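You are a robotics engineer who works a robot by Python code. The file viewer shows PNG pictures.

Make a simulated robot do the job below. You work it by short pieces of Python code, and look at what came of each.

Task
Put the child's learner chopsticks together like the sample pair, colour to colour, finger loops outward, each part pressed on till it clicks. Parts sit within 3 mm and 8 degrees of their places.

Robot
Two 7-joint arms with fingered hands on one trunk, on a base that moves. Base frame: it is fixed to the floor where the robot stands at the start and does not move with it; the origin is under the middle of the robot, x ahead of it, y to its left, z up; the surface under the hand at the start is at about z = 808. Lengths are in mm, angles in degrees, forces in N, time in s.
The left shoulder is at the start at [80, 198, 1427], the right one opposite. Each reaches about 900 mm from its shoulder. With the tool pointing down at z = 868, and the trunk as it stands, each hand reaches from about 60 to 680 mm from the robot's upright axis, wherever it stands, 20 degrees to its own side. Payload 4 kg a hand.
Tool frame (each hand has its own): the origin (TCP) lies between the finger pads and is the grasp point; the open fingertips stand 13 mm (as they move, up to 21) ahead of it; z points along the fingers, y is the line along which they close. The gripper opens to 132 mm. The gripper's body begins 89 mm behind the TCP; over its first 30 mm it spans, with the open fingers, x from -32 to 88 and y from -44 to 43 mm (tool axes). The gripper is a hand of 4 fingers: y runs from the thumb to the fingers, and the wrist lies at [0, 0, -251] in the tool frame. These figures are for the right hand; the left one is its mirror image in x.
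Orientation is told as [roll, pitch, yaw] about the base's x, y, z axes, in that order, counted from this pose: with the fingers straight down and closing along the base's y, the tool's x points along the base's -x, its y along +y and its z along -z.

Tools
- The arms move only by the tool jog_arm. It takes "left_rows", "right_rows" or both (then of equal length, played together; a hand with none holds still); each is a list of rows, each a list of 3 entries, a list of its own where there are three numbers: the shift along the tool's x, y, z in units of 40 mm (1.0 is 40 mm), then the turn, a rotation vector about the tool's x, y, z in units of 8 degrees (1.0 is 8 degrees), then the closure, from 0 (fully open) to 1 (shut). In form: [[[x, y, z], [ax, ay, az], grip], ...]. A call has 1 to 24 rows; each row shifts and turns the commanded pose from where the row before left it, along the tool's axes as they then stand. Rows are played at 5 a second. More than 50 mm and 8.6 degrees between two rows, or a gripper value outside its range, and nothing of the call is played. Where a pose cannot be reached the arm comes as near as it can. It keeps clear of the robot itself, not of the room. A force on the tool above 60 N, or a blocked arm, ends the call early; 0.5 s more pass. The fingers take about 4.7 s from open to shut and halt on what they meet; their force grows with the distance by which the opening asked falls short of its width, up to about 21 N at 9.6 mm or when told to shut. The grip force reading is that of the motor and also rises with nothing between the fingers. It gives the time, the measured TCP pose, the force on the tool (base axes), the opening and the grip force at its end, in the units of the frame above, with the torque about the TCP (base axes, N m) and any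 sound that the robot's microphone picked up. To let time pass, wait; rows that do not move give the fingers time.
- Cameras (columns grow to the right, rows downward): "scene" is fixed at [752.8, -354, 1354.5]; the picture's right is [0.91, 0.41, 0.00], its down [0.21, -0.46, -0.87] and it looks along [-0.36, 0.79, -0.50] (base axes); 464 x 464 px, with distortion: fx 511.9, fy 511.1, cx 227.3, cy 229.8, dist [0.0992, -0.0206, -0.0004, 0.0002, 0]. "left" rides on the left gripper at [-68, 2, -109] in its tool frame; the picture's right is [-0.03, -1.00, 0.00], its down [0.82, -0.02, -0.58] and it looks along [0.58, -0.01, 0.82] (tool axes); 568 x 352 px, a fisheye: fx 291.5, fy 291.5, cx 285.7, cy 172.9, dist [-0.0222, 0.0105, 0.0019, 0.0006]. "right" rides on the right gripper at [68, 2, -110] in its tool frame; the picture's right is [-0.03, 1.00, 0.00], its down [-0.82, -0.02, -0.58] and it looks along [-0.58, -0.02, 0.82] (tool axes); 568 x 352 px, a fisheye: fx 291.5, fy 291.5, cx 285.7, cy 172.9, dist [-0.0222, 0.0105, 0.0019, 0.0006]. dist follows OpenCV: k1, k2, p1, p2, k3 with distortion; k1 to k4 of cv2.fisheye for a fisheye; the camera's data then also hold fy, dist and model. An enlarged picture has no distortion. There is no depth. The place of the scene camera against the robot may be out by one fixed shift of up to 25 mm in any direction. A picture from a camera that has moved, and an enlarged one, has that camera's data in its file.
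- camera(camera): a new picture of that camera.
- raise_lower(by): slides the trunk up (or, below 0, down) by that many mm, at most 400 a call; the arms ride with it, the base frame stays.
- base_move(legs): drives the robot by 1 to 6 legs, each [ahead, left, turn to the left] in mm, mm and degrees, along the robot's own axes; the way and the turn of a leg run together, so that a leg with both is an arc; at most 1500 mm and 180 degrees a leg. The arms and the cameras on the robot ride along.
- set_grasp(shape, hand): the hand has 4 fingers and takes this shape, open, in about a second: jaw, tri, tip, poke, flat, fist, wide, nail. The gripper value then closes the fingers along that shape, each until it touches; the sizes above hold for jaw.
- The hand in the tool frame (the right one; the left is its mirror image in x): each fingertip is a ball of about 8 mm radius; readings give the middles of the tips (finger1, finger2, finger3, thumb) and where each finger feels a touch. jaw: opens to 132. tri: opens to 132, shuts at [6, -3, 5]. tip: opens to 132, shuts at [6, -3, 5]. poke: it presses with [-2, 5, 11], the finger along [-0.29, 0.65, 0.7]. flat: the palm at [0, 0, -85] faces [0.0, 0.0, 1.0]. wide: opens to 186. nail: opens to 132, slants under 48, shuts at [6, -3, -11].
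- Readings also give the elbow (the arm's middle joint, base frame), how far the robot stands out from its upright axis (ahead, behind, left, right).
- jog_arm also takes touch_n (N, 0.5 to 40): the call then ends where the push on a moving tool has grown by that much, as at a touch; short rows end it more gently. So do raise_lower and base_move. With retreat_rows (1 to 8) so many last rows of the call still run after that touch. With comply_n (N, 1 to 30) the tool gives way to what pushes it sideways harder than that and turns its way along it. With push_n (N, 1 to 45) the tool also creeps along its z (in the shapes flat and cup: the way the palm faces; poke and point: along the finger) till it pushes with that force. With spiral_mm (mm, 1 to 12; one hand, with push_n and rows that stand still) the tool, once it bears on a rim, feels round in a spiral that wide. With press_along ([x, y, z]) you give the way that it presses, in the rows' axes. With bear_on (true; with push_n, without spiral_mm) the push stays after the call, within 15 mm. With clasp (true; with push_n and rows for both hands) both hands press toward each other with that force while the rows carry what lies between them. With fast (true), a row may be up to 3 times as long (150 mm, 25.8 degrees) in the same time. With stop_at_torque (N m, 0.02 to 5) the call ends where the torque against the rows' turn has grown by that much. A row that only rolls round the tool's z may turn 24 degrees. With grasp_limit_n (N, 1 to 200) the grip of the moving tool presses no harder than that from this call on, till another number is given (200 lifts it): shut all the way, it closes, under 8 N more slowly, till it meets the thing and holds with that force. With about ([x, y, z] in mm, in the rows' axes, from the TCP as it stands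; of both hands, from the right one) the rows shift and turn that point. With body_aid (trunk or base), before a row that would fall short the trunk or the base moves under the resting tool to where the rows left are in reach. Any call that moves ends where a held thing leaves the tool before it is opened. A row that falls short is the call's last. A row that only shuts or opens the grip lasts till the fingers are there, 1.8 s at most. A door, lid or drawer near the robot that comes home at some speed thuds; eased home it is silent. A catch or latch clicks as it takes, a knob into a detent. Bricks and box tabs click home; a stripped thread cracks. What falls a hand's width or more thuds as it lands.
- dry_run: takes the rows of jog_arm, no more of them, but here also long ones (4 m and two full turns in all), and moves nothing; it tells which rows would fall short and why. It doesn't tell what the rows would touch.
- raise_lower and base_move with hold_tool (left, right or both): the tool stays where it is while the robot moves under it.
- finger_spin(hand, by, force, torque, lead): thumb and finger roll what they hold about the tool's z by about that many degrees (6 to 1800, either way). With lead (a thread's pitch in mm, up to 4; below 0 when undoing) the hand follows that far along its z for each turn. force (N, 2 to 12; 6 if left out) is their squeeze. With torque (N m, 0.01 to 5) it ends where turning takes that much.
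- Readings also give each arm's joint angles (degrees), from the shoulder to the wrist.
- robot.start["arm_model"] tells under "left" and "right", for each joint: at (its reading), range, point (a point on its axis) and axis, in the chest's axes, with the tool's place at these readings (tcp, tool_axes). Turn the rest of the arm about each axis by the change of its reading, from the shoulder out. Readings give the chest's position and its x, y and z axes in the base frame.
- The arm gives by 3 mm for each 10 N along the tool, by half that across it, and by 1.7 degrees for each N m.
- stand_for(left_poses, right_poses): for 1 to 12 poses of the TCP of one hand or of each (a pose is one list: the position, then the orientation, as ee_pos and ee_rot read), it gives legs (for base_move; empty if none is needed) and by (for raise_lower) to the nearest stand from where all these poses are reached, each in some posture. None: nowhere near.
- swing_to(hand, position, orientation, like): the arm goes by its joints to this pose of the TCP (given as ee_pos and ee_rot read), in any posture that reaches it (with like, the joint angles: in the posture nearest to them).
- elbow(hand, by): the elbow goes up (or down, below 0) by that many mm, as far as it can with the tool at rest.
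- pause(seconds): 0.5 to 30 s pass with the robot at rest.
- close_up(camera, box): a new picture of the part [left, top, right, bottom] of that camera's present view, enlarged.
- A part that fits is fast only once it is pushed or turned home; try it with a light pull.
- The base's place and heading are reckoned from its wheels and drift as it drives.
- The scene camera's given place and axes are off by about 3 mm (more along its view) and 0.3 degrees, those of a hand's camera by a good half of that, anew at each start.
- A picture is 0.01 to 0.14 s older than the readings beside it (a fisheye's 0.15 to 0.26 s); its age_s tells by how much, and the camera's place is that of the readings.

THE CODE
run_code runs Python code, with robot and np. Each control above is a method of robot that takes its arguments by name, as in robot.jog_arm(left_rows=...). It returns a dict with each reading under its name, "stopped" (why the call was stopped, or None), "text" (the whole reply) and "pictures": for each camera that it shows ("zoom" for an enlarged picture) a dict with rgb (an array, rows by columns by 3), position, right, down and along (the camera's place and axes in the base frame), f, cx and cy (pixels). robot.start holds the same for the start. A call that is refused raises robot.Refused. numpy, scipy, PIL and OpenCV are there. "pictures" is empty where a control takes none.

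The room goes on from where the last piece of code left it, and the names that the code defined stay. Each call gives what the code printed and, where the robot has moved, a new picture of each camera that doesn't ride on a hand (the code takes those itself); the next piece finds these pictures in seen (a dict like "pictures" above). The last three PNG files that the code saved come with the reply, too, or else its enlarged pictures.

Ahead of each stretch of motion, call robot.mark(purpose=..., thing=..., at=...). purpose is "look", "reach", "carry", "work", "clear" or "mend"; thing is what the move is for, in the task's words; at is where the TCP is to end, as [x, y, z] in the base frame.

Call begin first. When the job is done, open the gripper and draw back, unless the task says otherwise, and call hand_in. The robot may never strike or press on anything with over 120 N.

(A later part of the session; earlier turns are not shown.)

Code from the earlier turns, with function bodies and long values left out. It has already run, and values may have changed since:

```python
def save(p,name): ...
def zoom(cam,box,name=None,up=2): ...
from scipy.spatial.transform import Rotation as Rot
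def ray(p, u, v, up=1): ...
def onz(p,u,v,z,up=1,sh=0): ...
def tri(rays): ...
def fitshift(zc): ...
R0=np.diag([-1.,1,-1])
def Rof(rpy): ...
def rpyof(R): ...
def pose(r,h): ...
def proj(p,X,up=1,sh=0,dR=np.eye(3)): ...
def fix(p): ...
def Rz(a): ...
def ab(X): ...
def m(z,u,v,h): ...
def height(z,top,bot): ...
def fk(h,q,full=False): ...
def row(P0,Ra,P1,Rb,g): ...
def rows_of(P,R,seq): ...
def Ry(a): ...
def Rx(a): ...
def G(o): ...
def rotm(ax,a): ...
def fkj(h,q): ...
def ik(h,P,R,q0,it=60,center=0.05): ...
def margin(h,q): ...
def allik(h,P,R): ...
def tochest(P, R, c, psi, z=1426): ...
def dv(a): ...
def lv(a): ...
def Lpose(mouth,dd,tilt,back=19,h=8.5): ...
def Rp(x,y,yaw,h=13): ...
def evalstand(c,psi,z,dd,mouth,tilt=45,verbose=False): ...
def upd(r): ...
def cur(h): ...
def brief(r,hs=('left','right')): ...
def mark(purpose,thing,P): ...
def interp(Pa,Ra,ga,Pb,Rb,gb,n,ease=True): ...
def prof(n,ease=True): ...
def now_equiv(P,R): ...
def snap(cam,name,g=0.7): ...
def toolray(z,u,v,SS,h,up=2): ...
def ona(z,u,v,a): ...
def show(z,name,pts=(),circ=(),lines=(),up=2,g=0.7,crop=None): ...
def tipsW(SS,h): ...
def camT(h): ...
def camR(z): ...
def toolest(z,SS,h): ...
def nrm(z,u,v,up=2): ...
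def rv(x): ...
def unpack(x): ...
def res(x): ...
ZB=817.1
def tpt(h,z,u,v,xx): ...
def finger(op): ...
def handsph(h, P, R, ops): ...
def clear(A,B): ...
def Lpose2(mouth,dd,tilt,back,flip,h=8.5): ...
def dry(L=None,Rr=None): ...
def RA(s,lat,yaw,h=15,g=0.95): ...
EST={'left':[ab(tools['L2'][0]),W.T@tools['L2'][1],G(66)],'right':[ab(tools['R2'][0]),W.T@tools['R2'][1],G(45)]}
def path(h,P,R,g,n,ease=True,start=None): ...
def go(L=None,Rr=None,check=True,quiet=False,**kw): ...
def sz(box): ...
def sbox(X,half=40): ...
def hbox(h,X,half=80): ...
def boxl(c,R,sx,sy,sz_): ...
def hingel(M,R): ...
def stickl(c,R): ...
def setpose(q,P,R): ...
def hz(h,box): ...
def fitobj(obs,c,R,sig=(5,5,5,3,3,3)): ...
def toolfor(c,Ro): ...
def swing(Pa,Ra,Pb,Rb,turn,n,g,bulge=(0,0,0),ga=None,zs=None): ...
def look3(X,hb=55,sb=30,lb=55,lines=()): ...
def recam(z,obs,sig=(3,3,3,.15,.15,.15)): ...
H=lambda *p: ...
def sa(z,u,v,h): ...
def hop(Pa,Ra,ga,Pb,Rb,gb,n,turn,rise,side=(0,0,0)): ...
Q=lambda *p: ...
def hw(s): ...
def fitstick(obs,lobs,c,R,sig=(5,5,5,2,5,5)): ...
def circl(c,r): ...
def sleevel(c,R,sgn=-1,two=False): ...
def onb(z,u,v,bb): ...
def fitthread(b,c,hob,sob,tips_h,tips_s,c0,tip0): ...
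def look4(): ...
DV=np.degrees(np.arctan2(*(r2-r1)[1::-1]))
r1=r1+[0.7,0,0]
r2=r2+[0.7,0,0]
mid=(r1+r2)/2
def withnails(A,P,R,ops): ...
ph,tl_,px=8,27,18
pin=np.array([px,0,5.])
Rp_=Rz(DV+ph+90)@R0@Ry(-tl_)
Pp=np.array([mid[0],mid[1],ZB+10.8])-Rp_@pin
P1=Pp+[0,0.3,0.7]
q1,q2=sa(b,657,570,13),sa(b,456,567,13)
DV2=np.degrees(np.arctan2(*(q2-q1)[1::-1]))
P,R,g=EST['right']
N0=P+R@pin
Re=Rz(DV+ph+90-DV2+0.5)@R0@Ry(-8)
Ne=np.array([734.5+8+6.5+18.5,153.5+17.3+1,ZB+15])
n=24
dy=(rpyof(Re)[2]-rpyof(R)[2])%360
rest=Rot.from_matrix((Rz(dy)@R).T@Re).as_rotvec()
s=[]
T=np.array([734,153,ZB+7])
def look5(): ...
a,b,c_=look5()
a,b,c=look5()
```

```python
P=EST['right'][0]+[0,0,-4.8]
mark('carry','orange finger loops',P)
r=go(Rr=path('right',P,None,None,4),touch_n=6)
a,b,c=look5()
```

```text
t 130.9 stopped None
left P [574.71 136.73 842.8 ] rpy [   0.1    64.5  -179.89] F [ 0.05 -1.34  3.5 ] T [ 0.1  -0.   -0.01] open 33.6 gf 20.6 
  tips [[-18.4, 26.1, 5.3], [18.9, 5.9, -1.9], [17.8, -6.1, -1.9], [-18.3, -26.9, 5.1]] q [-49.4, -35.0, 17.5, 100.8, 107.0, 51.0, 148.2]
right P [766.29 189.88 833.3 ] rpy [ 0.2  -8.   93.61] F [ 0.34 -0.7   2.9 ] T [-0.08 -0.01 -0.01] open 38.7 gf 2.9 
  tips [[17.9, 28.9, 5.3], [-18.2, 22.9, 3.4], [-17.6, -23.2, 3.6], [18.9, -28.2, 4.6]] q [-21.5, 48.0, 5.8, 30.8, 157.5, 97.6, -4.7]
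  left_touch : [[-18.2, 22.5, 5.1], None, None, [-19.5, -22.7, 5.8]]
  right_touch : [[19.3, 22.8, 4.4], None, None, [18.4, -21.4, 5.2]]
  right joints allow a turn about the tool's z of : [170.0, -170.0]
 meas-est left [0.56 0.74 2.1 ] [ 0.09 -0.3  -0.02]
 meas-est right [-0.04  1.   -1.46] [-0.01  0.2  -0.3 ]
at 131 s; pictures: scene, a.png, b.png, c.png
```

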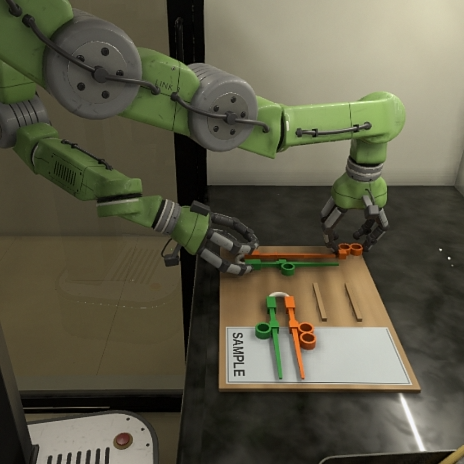

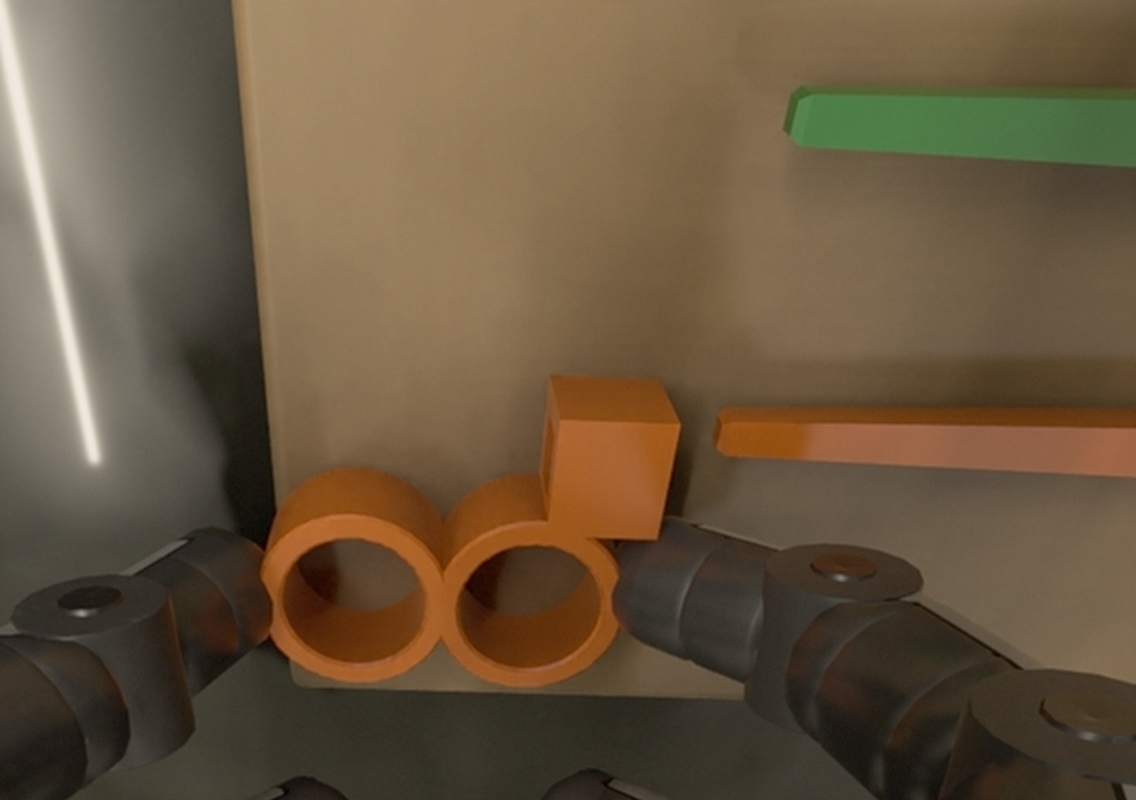

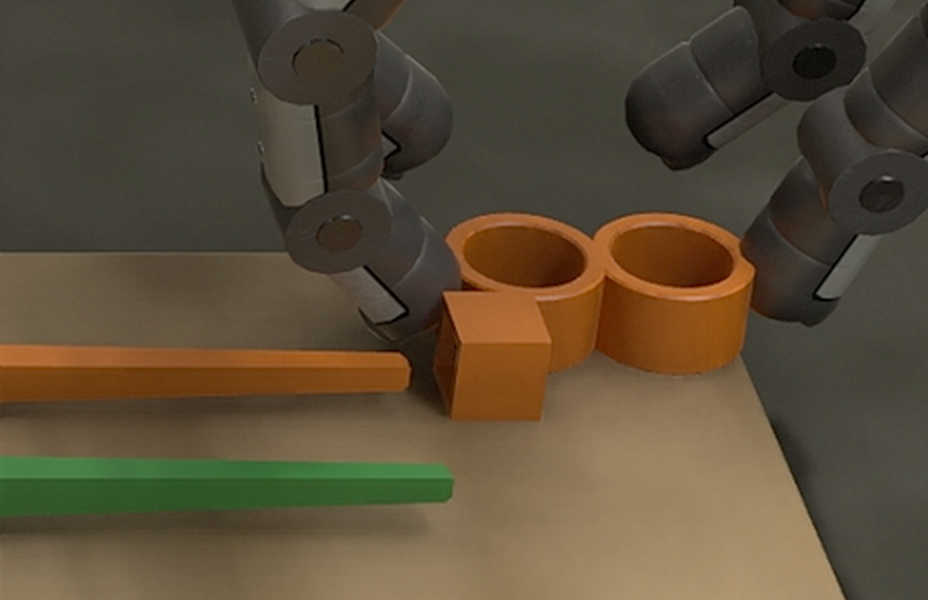

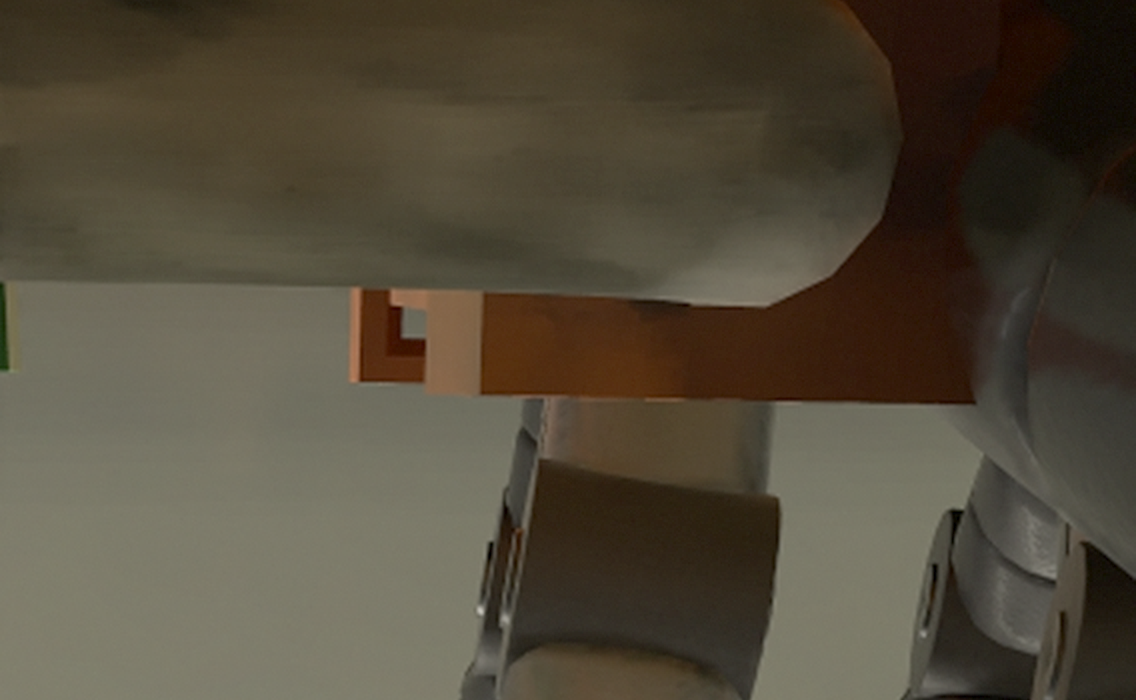

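```python
hob=[((6.5,-6.75,6.75),(558,420)),((-6.5,-6.75,6.75),(679,423)),((-6.5,6.75,6.75),(659,539)),((6.5,-6.75,-6.75),(551,377)),((-6.5,-6.75,-6.75),(659,379))]
sob=[((-6.5,6.75,6.75),(443,393)),((6.5,6.75,6.75),(535,393)),((6.5,-6.75,6.75),(550,442)),((-6.5,-6.75,6.75),(457,443)),((-6.5,-6.75,-6.75),(452,519)),((6.5,-6.75,-6.75),(542,519))]
cv,Rv,tip,rms=fitthread(b,c,hob,sob,[((-1.5,0,0),(730,433))],[((-1.2,0,0),(402,472))],np.array([748,153.5,ZB+6.8]),np.array([734.5,153,ZB+6.5]))
P,R,g=EST['right']; print('pinch',P+R@np.array([18,0,5])-[0,0,ZB])
```

```text
cam [-1.07  0.93  0.68] sleeve [747.79 156.08   7.07] [ 0.5  -0.87 -0.28] tip [734.82 152.91   6.35] rms 0.14658094500707358
pinch [767.5 171.8  10.2]
at 131 s; pictures: none, as the robot has not moved
```

```python
P0,R0,g0=EST['right']
offs=[(-0.8,-1.2,0.8),(-2.2,-2.6,1.0),(-4.5,-3.1,1.0),(-7.5,-3.1,1.0),(-11,-3.1,1.0),(-15,-3.1,1.0),(-19,-3.1,1.1),(-23,-3.1,1.2),(-27,-3.1,1.2),(-30,-3.1,1.2)]
seq=[(P0+np.array(o),R0,g0) for o in offs]
mark('carry','orange finger loops',seq[-1][0])
r=go(Rr=seq,touch_n=5)
print(r.get('heard'))
a,b,c=look5()
```

```text
t 133.4 stopped None
left P [574.08 136.8  841.8 ] rpy [  6.59  56.91 178.35] F [-0.11 -0.72  3.7 ] T [0.06 0.02 0.02] open 33.6 gf 20.4 
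  tips [[-18.4, 26.1, 5.3], [18.9, 5.9, -1.9], [17.8, -6.1, -1.9], [-18.3, -26.9, 5.1]] q [-49.4, -35.0, 17.5, 100.9, 107.1, 51.0, 148.3]
right P [736.38 185.49 836.4 ] rpy [  8.41 -15.37  92.47] F [-1.17  0.32  0.2 ] T [-0.02 -0.01 -0.01] open 36.2 gf 2.9 
  tips [[17.9, 28.9, 5.3], [-18.5, 19.5, 4.1], [-18.3, -19.9, 3.8], [19.2, -27.7, 6.5]] q [-22.7, 34.8, 15.2, 41.6, 153.2, 106.8, -6.8]
  left_touch : [[-18.9, 22.4, 4.8], None, None, [-18.9, -23.8, 6.7]]
  right_touch : [[18.7, 22.8, 4.7], None, None, [18.2, -22.2, 5.6]]
  right joints allow a turn about the tool's z of : [180.0, -170.0]
 meas-est left [-0.07  0.8   1.1 ] [-87.34   6.08  34.82]
 meas-est right [ 0.05 -0.3   0.44] [ 6.69 -5.97 93.45]
None
at 133 s; pictures: scene, a.png, b.png, c.png
```

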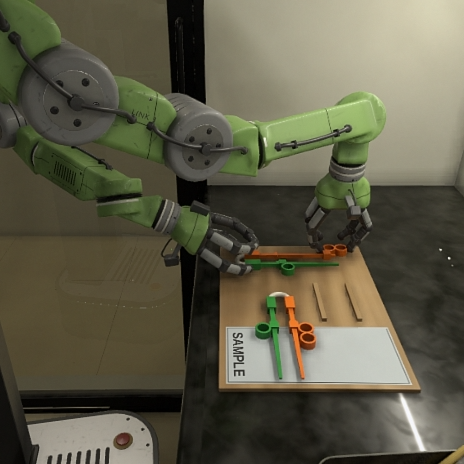

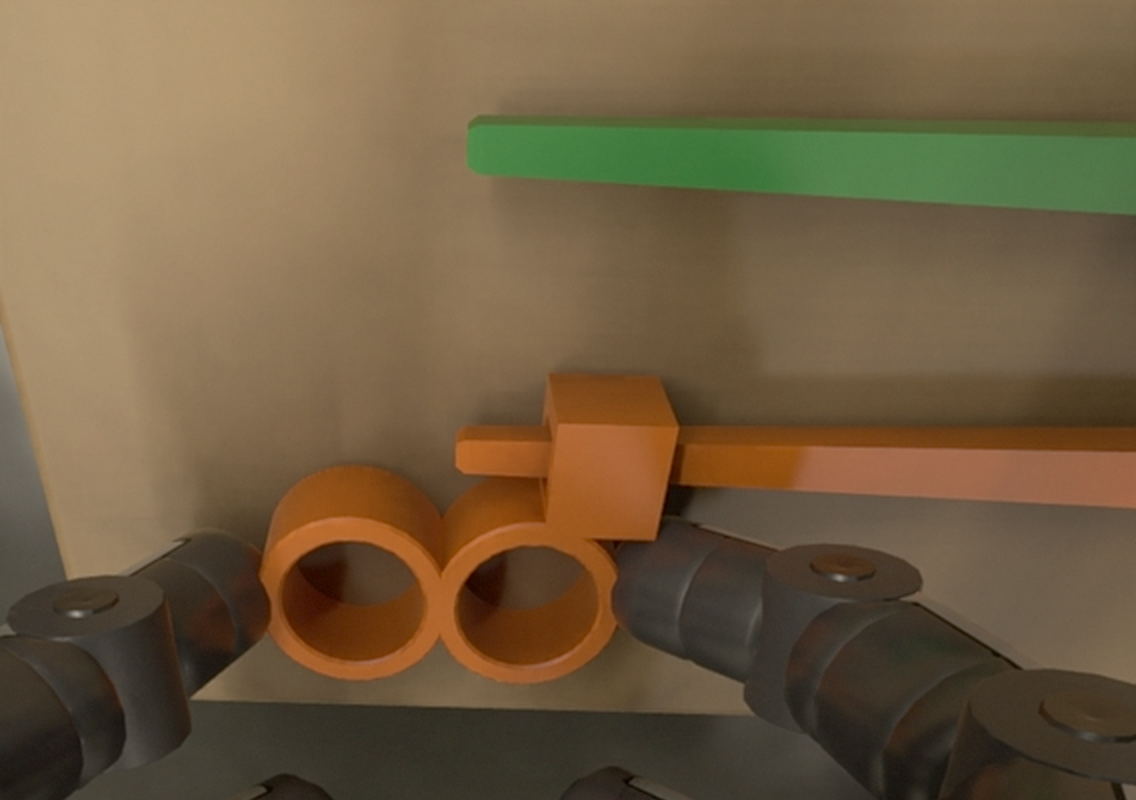

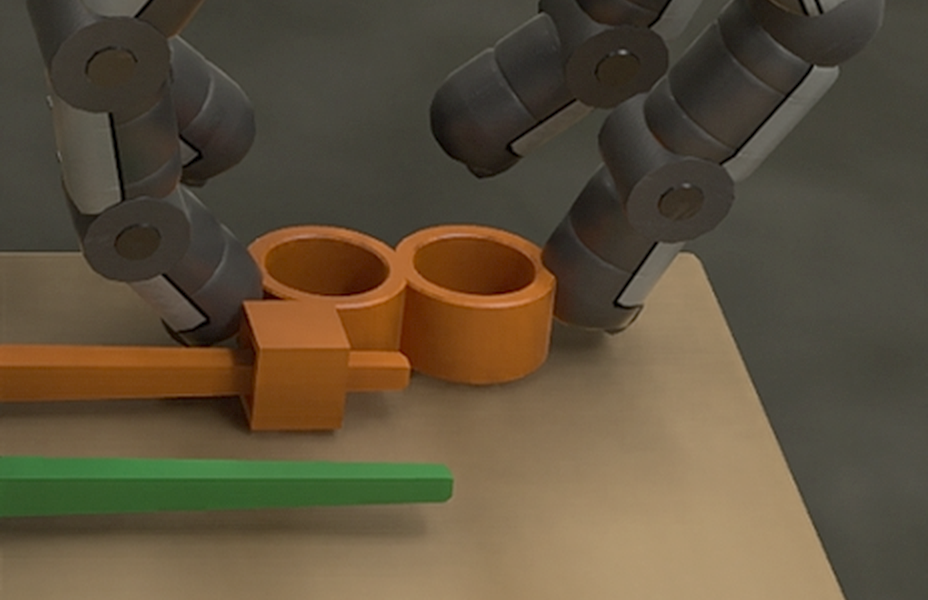

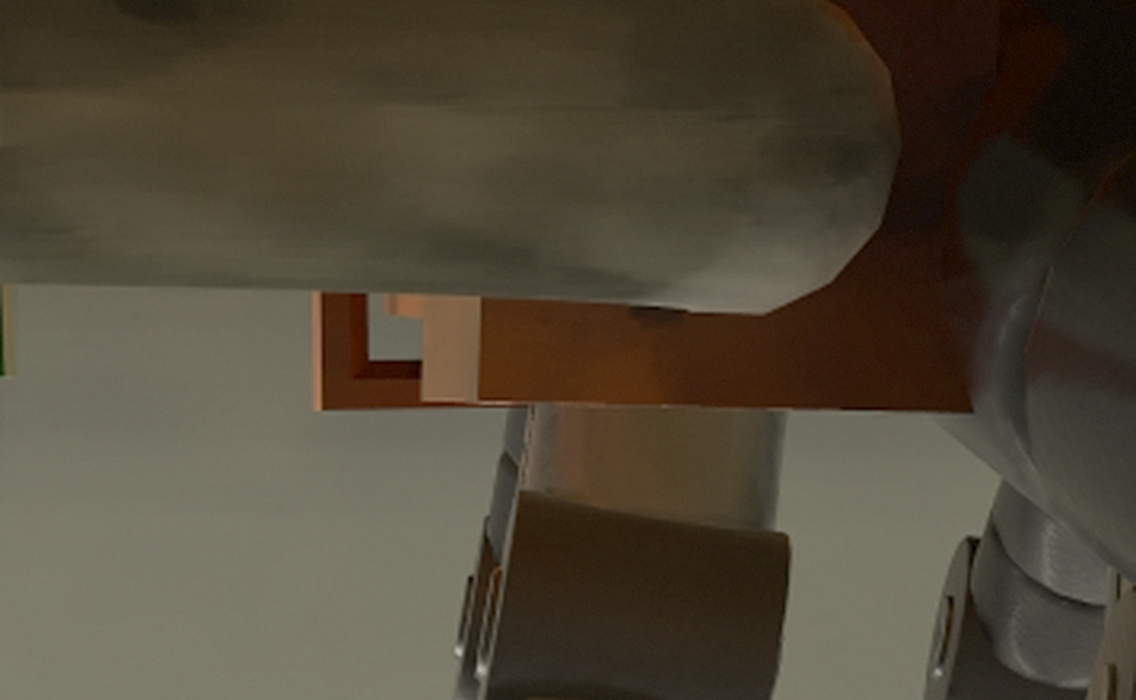

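```python
R0=np.diag([-1.,1.,-1.])
for h in ('left','right'): print(cur(h)[0],rpyof(cur(h)[1]),EST[h][0],rpyof(EST[h][1]))
a,b,c=look5()
hob=[((6.5,-6.75,6.75),(557,423)),((-6.5,-6.75,6.75),(678,426)),((-6.5,6.75,6.75),(657,540)),((6.5,-6.75,-6.75),(550,374)),((-6.5,-6.75,-6.75),(658,377))]
sob=[((-6.5,6.75,6.75),(245,402)),((6.5,6.75,6.75),(336,402)),((6.5,-6.75,6.75),(349,448)),((-6.5,-6.75,6.75),(256,449)),((-6.5,-6.75,-6.75),(251,529)),((6.5,-6.75,-6.75),(342,529))]
cv,Rv,tip,rms=fitthread(b,c,hob,sob,[((-1.5,0,0),(469,450))],[((-1.2,0,0),(402,471))],np.array([718,153.0,ZB+7.3]),np.array([734.5,153,ZB+6.5]))
z=hz('right',[250,20,568,260]);show(z,'a.png')
z2=sz(sbox(np.array([650,150,ZB+10]),90));show(z2,'b.png')
```

```text
[574.08 136.8  841.8 ] [   0.4    64.3  -179.59] [574.16 135.99 840.7 ] [   0.3    64.2  -179.69]
[736.38 185.49 836.4 ] [ 0.2  -8.   93.61] [736.33 185.79 835.96] [ 0.   -8.   93.93]
cam [-1.06  0.38  0.2 ] sleeve [718.01 152.28   7.97] [-1.87 -0.67 -0.53] tip [735.03 152.7    6.65] rms 0.1253056764440243
at 133 s; pictures: c.png, a.png, b.png
```

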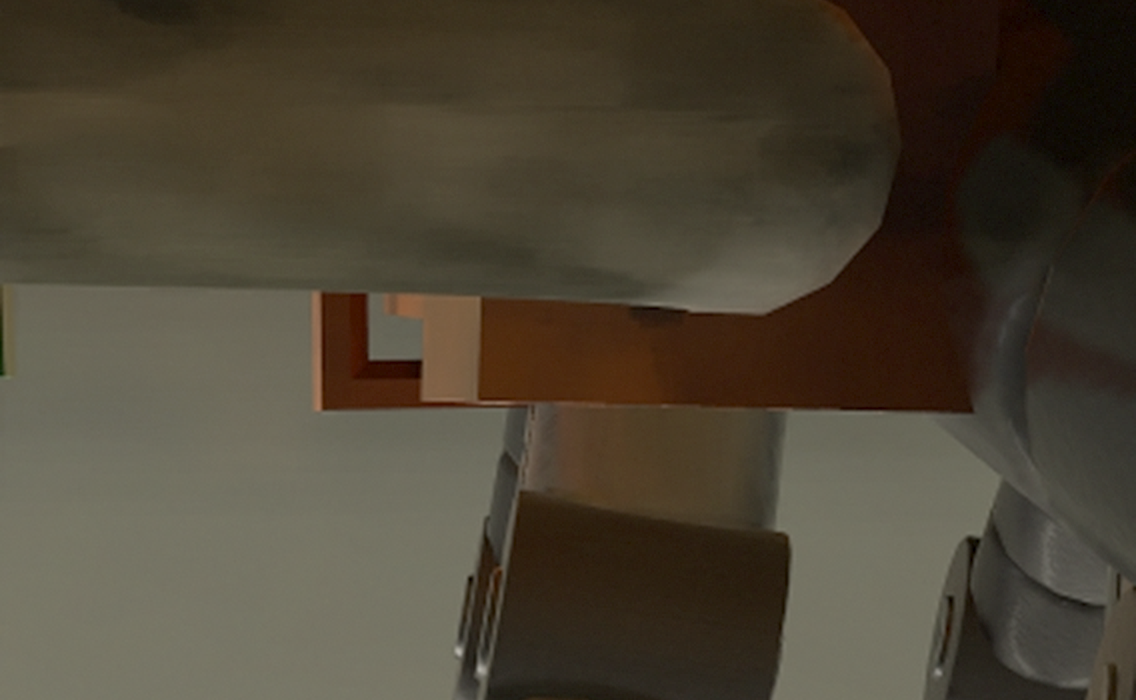

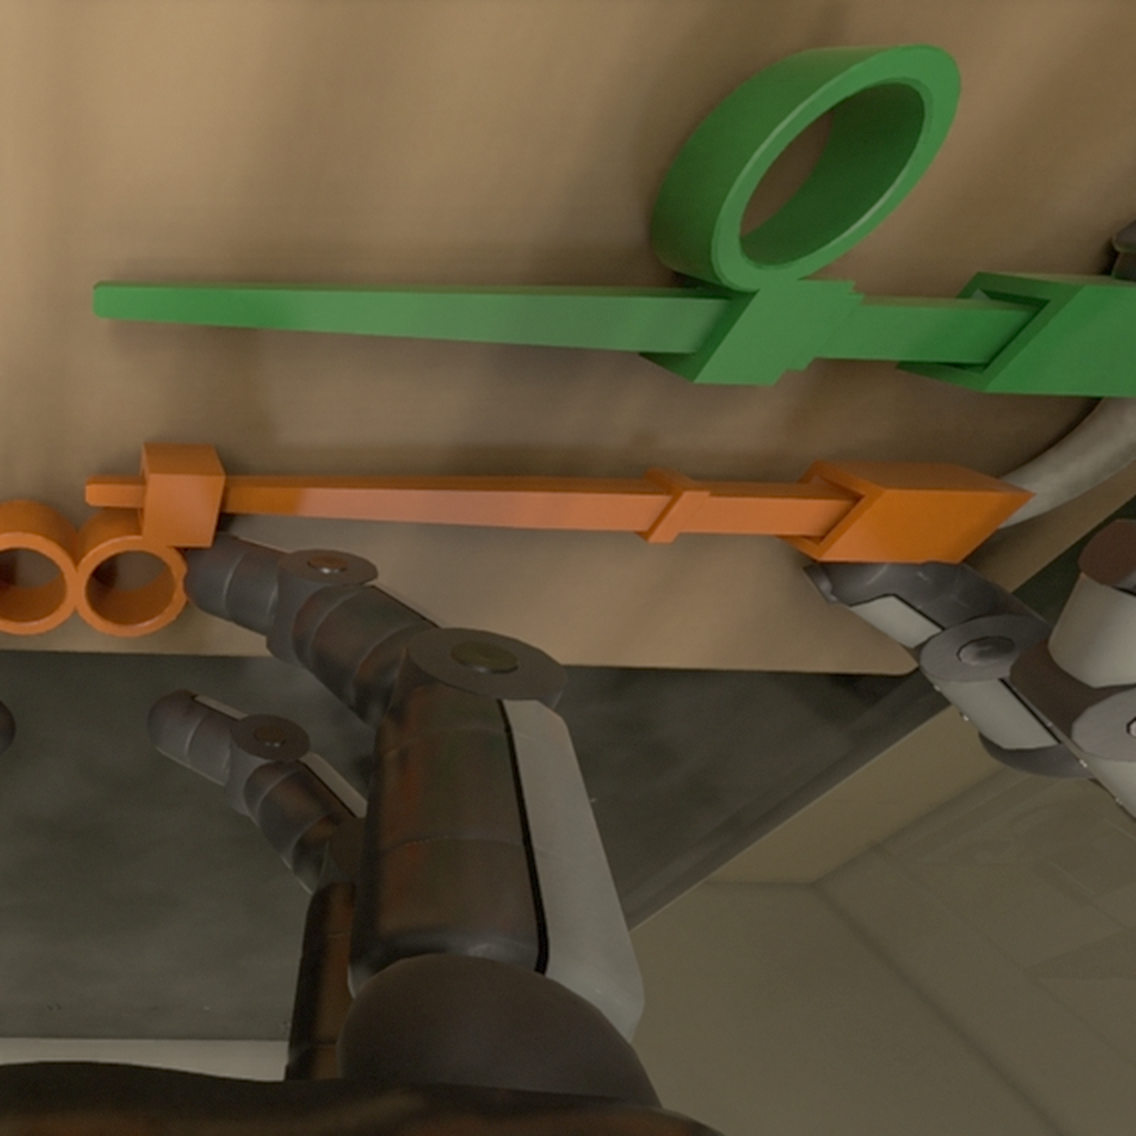

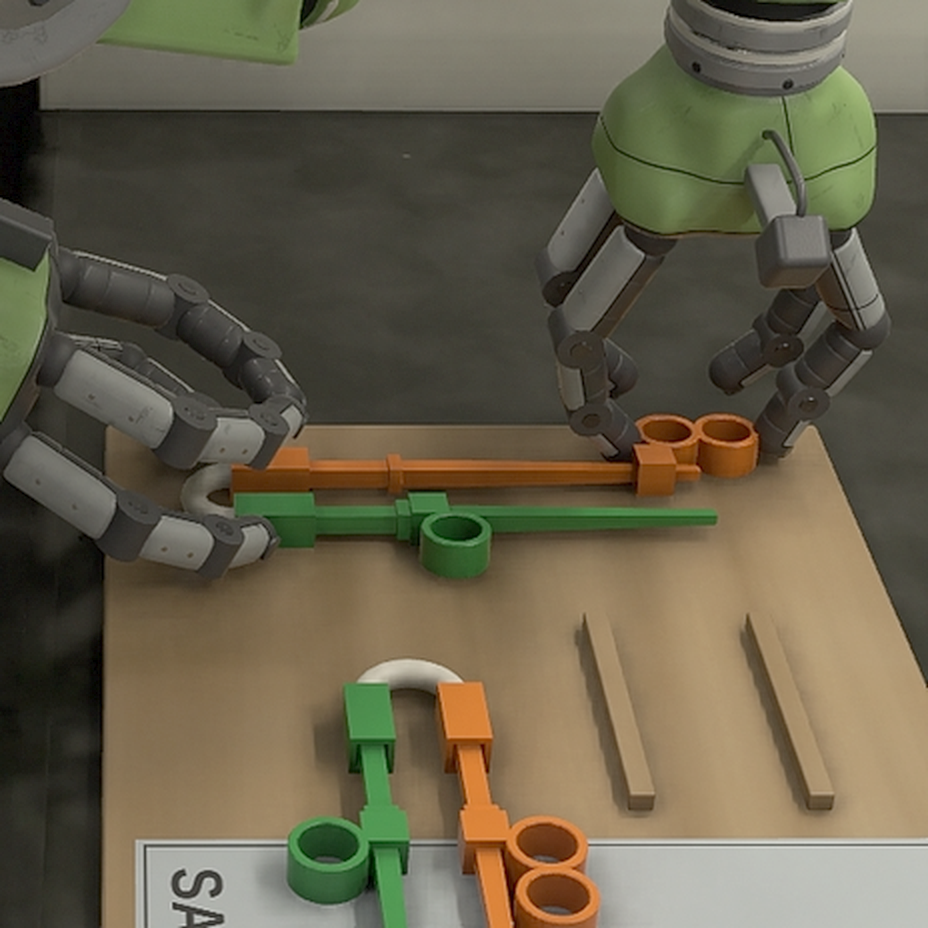

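```python
for uv,h in (((689,490),13),((650,541),13),((880,488),15),((820,560),15),((100,491),6.6),((149,472),14.7),((225,474),14.7),((212,546),14.7)):
    print(uv,sa(z,*uv,h))
PL,RL,_=EST['left'];PR,RR_,gR=EST['right']
for d in (70,86,90,94):
    print(d,clear(handsph('left',PL,RL,(0,37)),handsph('right',PR+[-d,0.7,0],RR_,(42,30))))
```

```text
(689, 490) [629.19 145.07 830.1 ]
(650, 541) [629.3  154.92 830.1 ]
(880, 488) [598.27 142.58 832.1 ]
(820, 560) [596.32 156.44 832.1 ]
(100, 491) [733.48 152.32 823.7 ]
(149, 472) [725.74 145.22 831.8 ]
(225, 474) [712.69 145.02 831.8 ]
(212, 546) [712.33 158.48 831.8 ]
70 22.1076745790876
86 9.693760370186176
90 6.581091556207234
94 3.414075692514503
at 133 s; pictures: none, as the robot has not moved
```

```python
P=EST['right'][0]+[-72,-0.9,-0.2]
mark('carry','orange finger loops',P)
r=go(Rr=path('right',P,None,None,16),touch_n=5)
print(r.get('heard'))
X2=np.array([628,155,ZB+10.])
def look6():
    b=hz('right',[200,20,480,220]);c=sz(sbox(X2+[0,0,8],48));a=hz('left',hbox('left',X2+[5,8,10],60))
    show(b,'a.png',crop=(0,100,1136,900));show(c,'b.png',crop=(0,100,928,750));show(a,'c.png');return a,b,c
a,b,c=look6()
```

```text
t 137.1 stopped None
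left P [574.04 136.71 841.8 ] rpy [   0.4    64.3  -179.59] F [-0.32 -1.17  4.4 ] T [ 0.06 -0.02 -0.01] open 33.6 gf 21.0 
  tips [[-18.4, 26.1, 5.3], [18.9, 5.9, -1.9], [17.8, -6.1, -1.9], [-18.0, -27.1, 5.6]] q [-49.3, -35.0, 17.5, 100.8, 107.2, 50.9, 148.2]
right P [662.59 186.58 834.9 ] rpy [ 0.3  -7.9  94.01] F [-0.14  0.17 -0.6 ] T [0.   0.   0.01] open 39.0 gf 4.0 
  tips [[17.9, 28.9, 5.3], [-18.1, 22.9, 3.5], [-17.8, -23.2, 4.3], [19.2, -27.9, 5.4]] q [-27.0, 16.0, 26.1, 57.6, 147.3, 117.5, -7.6]
  left_touch : [[-19.4, 21.6, 4.0], None, None, [-18.8, -22.9, 6.1]]
  right_touch : [[18.6, 23.2, 4.8], None, None, [18.1, -22.8, 5.1]]
  right joints allow a turn about the tool's z of : [180.0, -170.0]
 meas-est left [-0.12  0.71  1.1 ] [-0.04 -0.1   0.01]
 meas-est right [-1.74  1.69 -0.86] [-0.12  0.29  0.12]
None
at 137 s; pictures: scene, a.png, b.png, c.png
```

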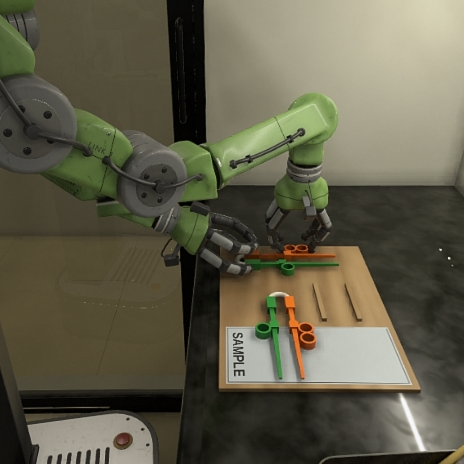

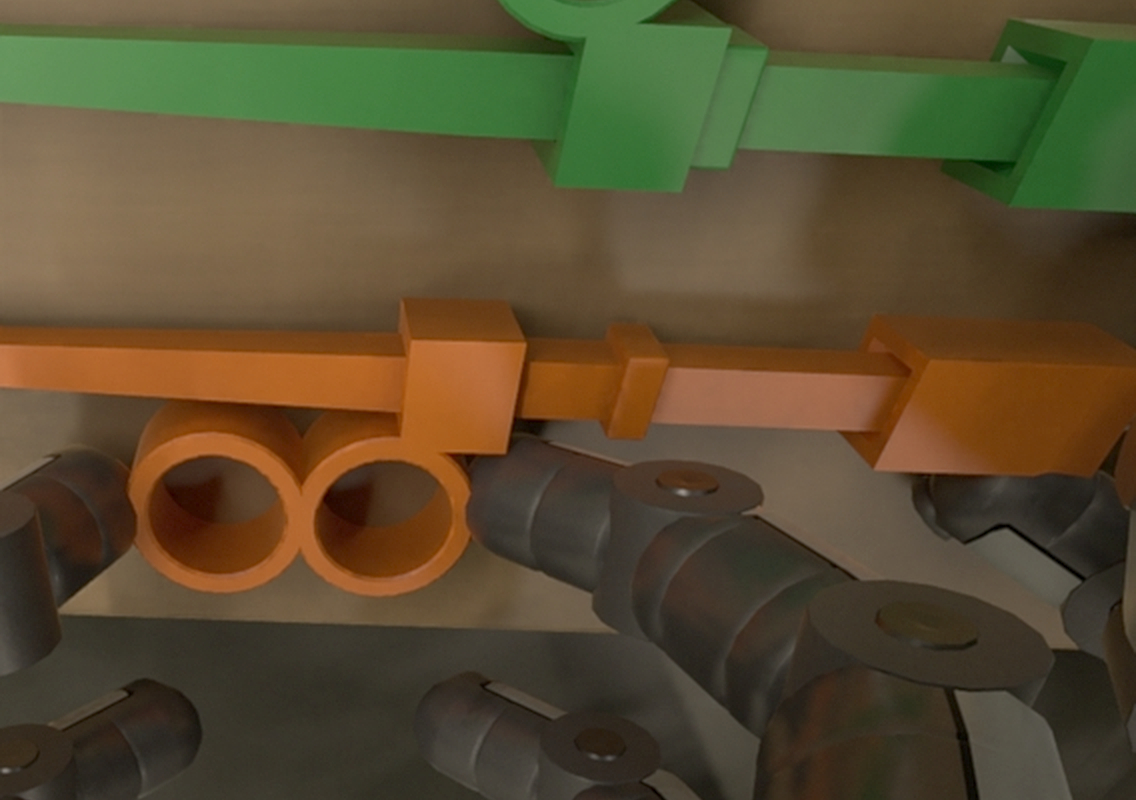

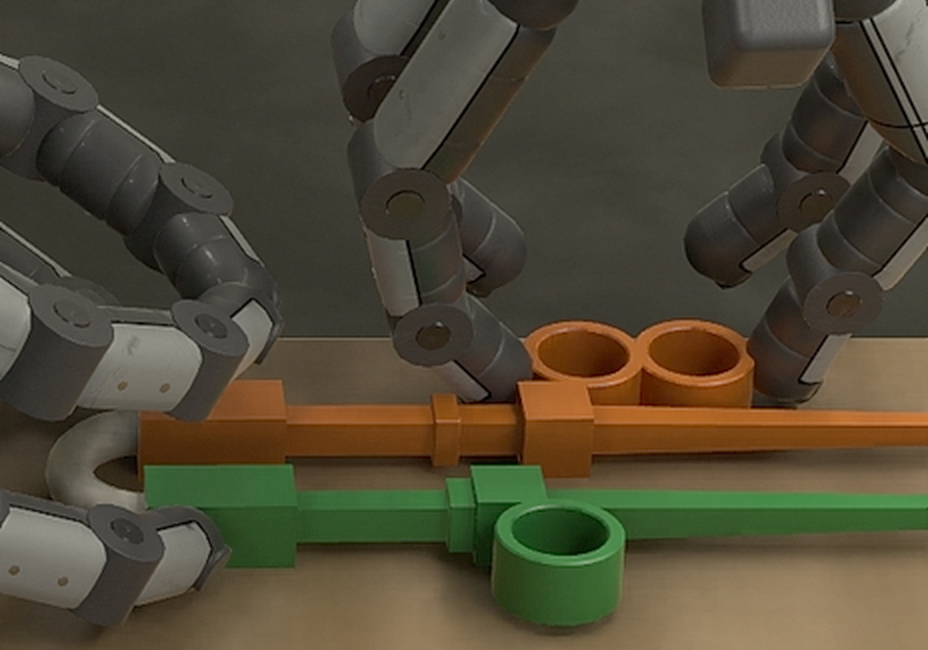

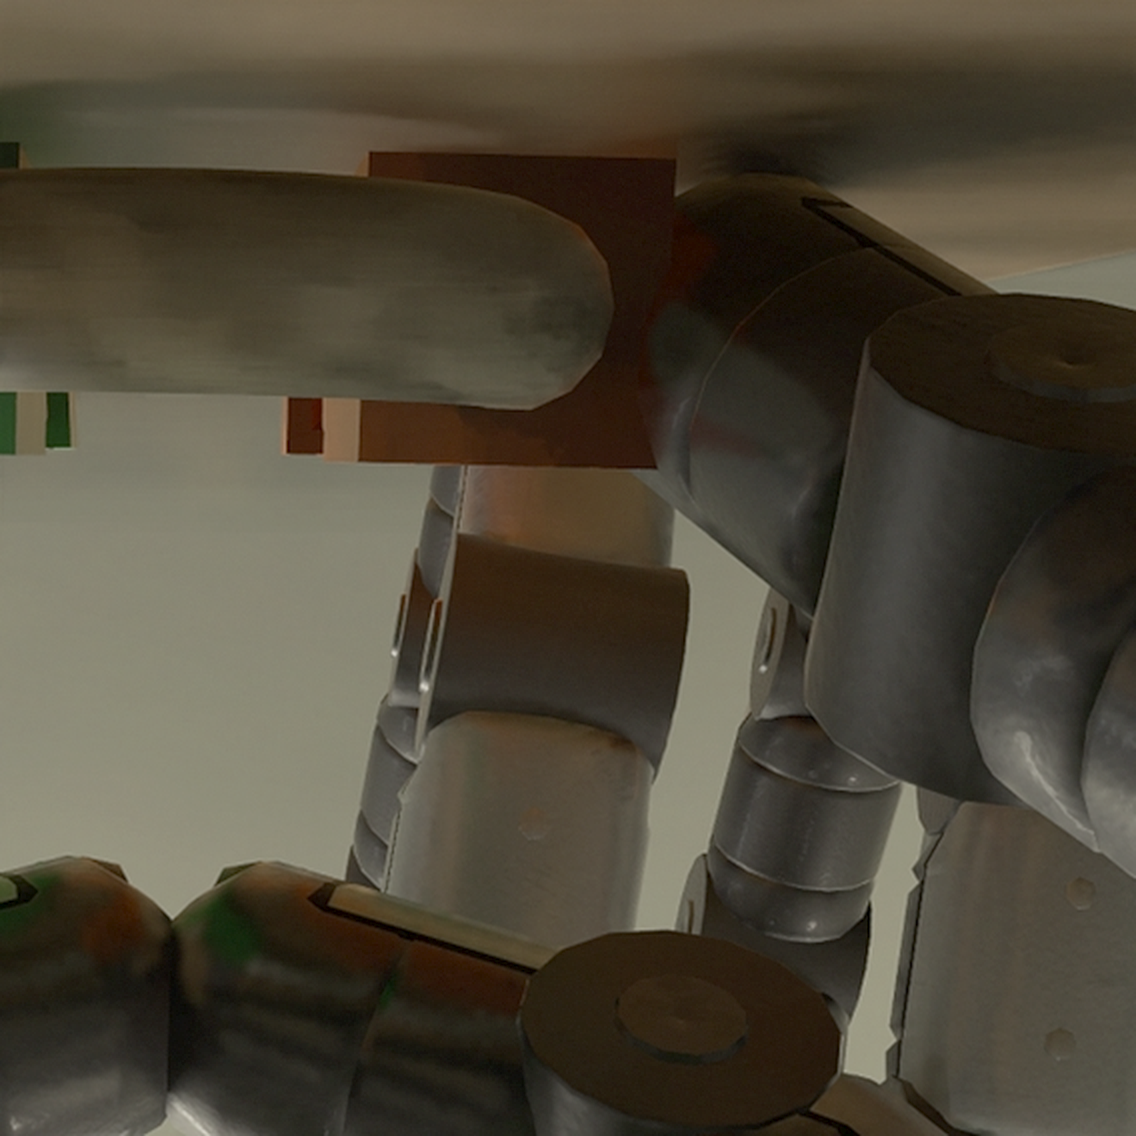

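```python
Pq,Rq,gq=EST['right']
ds=[2.5,6,9,11.5,13.2,14.5,15.7,16.8,17.6]
seq=[(Pq+np.array([-d,-0.015*d,0]),Rq,gq) for d in ds]
mark('work','orange finger loops',seq[-1][0])
r=go(Rr=seq,touch_n=14)
print(r.get('heard'))
a,b,c=look6()
```

```text
t 139.4 stopped None
left P [573.53 136.06 842.6 ] rpy [   0.4    64.2  -179.59] F [-2.17 -0.66  5.  ] T [ 0.03 -0.    0.02] open 33.6 gf 20.7 
  tips [[-18.0, 26.9, 4.1], [18.9, 5.9, -1.9], [17.8, -6.1, -1.9], [-18.0, -27.1, 5.6]] q [-49.5, -35.1, 17.6, 100.9, 107.2, 51.2, 148.2]
right P [648.48 185.53 836.2 ] rpy [ 0.1  -7.8  94.11] F [3.48 1.6  0.1 ] T [ 0.01 -0.04  0.05] open 38.7 gf 2.7 
  tips [[17.2, 26.4, 6.0], [-18.1, 22.9, 3.5], [-17.8, -23.2, 4.3], [18.5, -29.5, 6.7]] q [-28.1, 12.3, 27.9, 60.8, 146.3, 119.2, -7.5]
  left_touch : [[-19.1, 21.5, 4.0], None, None, [-19.5, -23.1, 5.7]]
  right_touch : [[18.7, 20.7, 5.3], None, None, [18.0, -24.6, 5.5]]
  right joints allow a turn about the tool's z of : [180.0, -170.0]
  heard : snap
 meas-est left [-0.63  0.07  1.9 ] [-0.04 -0.    0.01]
 meas-est right [1.76 0.91 0.44] [-0.21  0.08  0.19]
snap
at 139 s; pictures: scene, a.png, b.png, c.png
```

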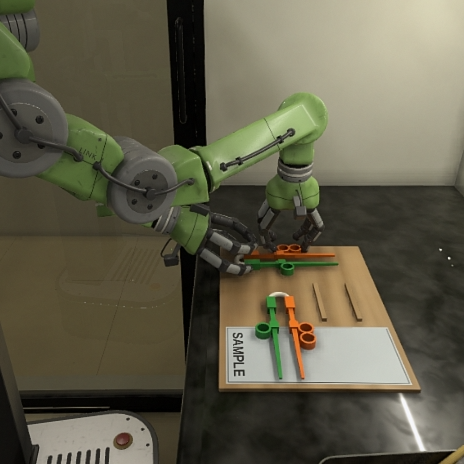

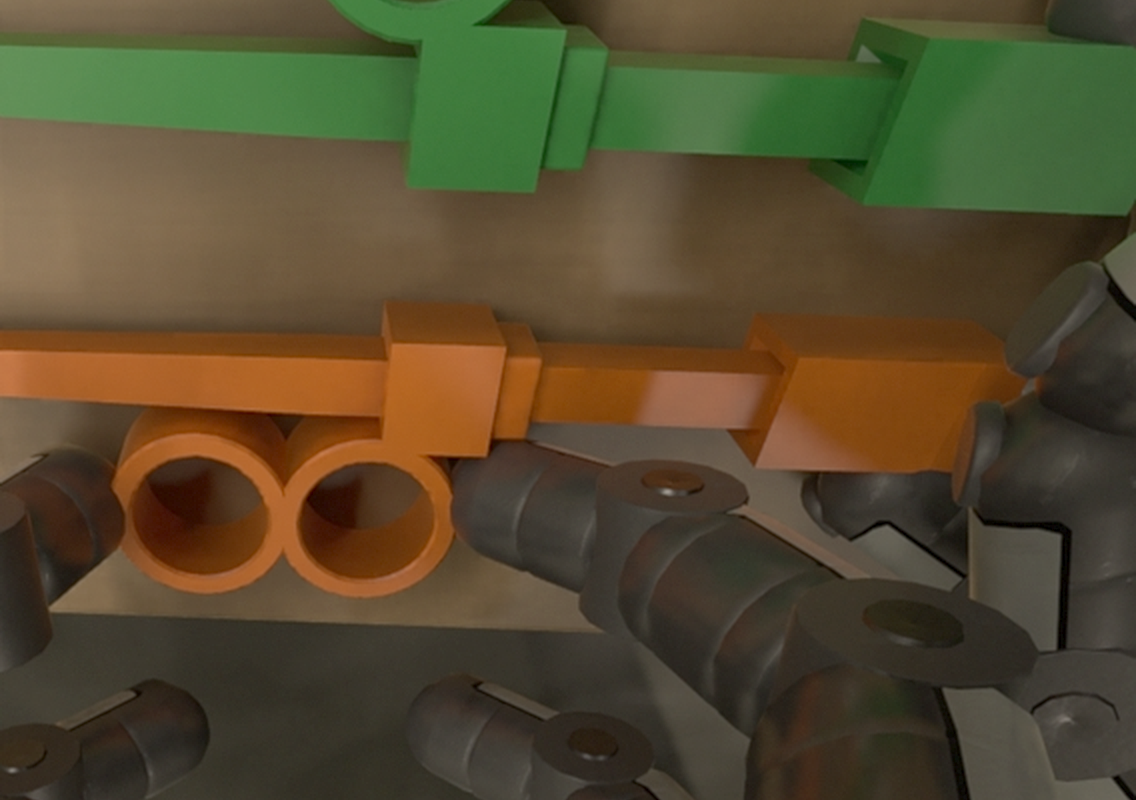

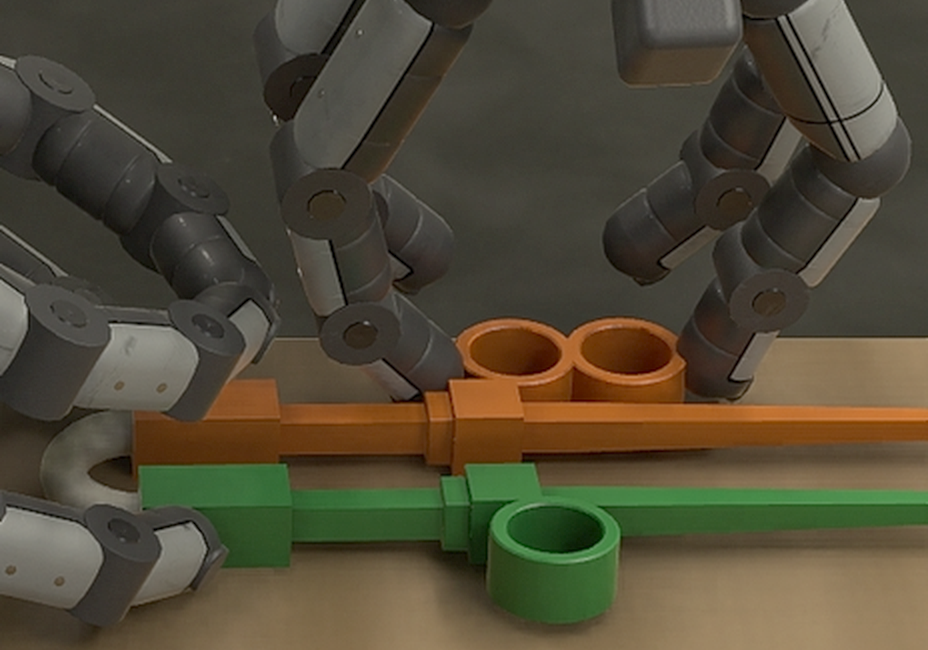

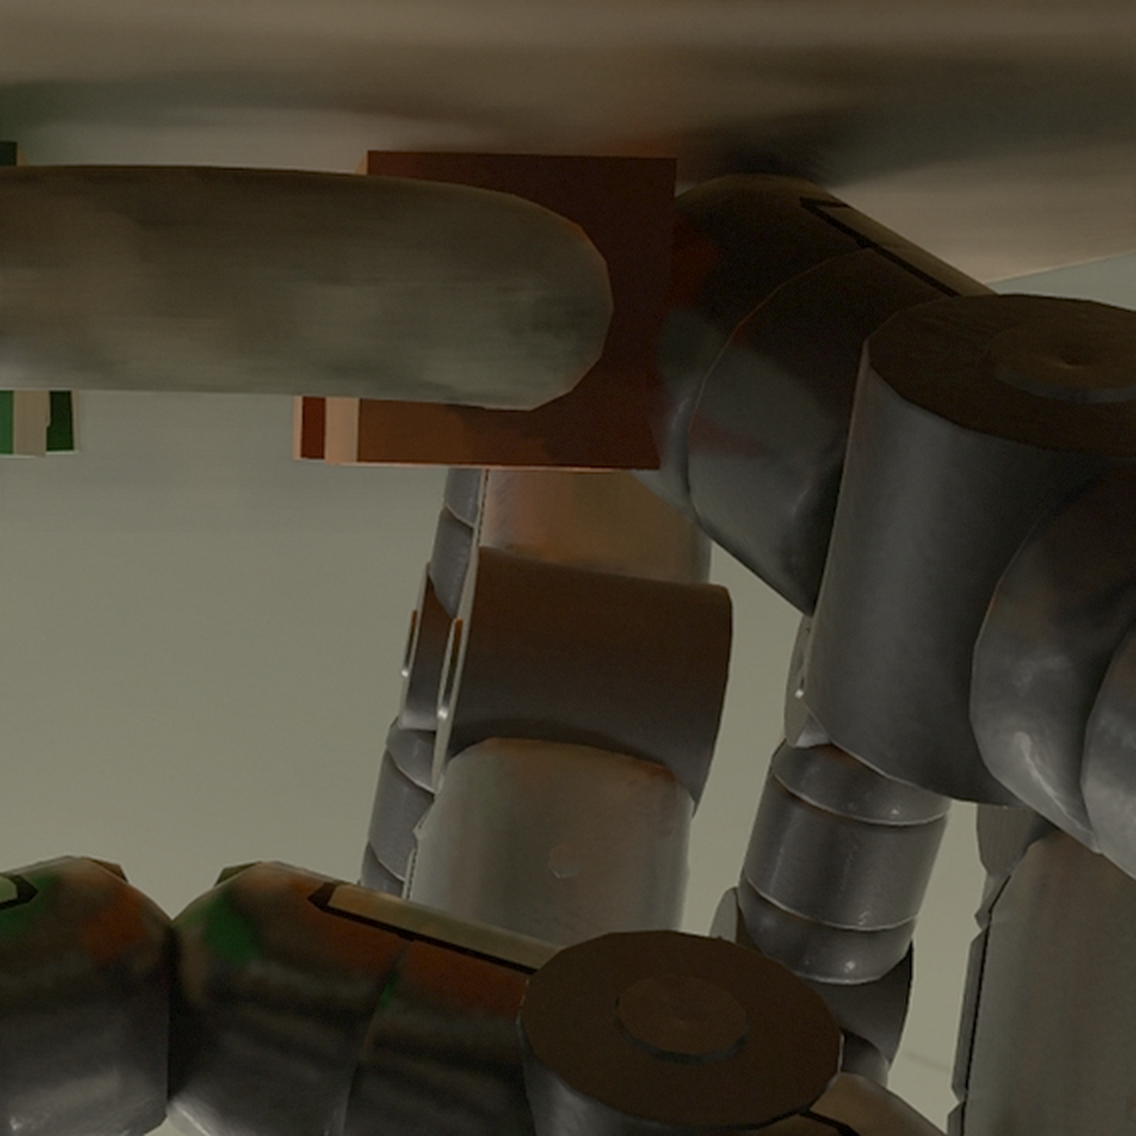

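```python
P=EST['right'][0]+[9.5,0.1,0]
mark('work','orange finger loops',P)
r=go(Rr=path('right',P,None,None,5))
print(r.get('heard'))
a,b,c=look6()
```

```text
t 140.9 stopped None
left P [574.96 137.28 843.3 ] rpy [   0.3    64.4  -179.79] F [ 1.71 -0.34  3.2 ] T [ 0.06 -0.03 -0.03] open 33.6 gf 20.6 
  tips [[-18.4, 26.0, 4.1], [18.9, 5.9, -1.9], [17.8, -6.1, -1.9], [-18.0, -27.1, 5.6]] q [-49.2, -34.9, 17.5, 100.8, 107.3, 50.6, 148.2]
right P [656.18 185.54 836.  ] rpy [ 0.3  -8.   93.91] F [-2.98 -0.51 -0.4 ] T [ 0.03  0.03 -0.05] open 37.6 gf 3.7 
  tips [[18.0, 31.2, 5.4], [-18.1, 22.9, 3.5], [-17.8, -23.2, 4.3], [19.0, -25.7, 4.7]] q [-27.4, 14.2, 27.1, 59.1, 146.7, 118.8, -7.7]
  left_touch : [[-19.1, 22.2, 5.3], None, None, [-18.7, -22.8, 5.3]]
  right_touch : [[19.5, 24.9, 4.6], None, None, [17.9, -19.9, 5.3]]
  right joints allow a turn about the tool's z of : [180.0, -170.0]
 meas-est left [0.8  1.28 2.6 ] [ 0.  -0.2 -0.1]
 meas-est right [-0.04  0.82  0.24] [-0.02  0.3   0.02]
None
at 141 s; pictures: scene, a.png, b.png, c.png
```

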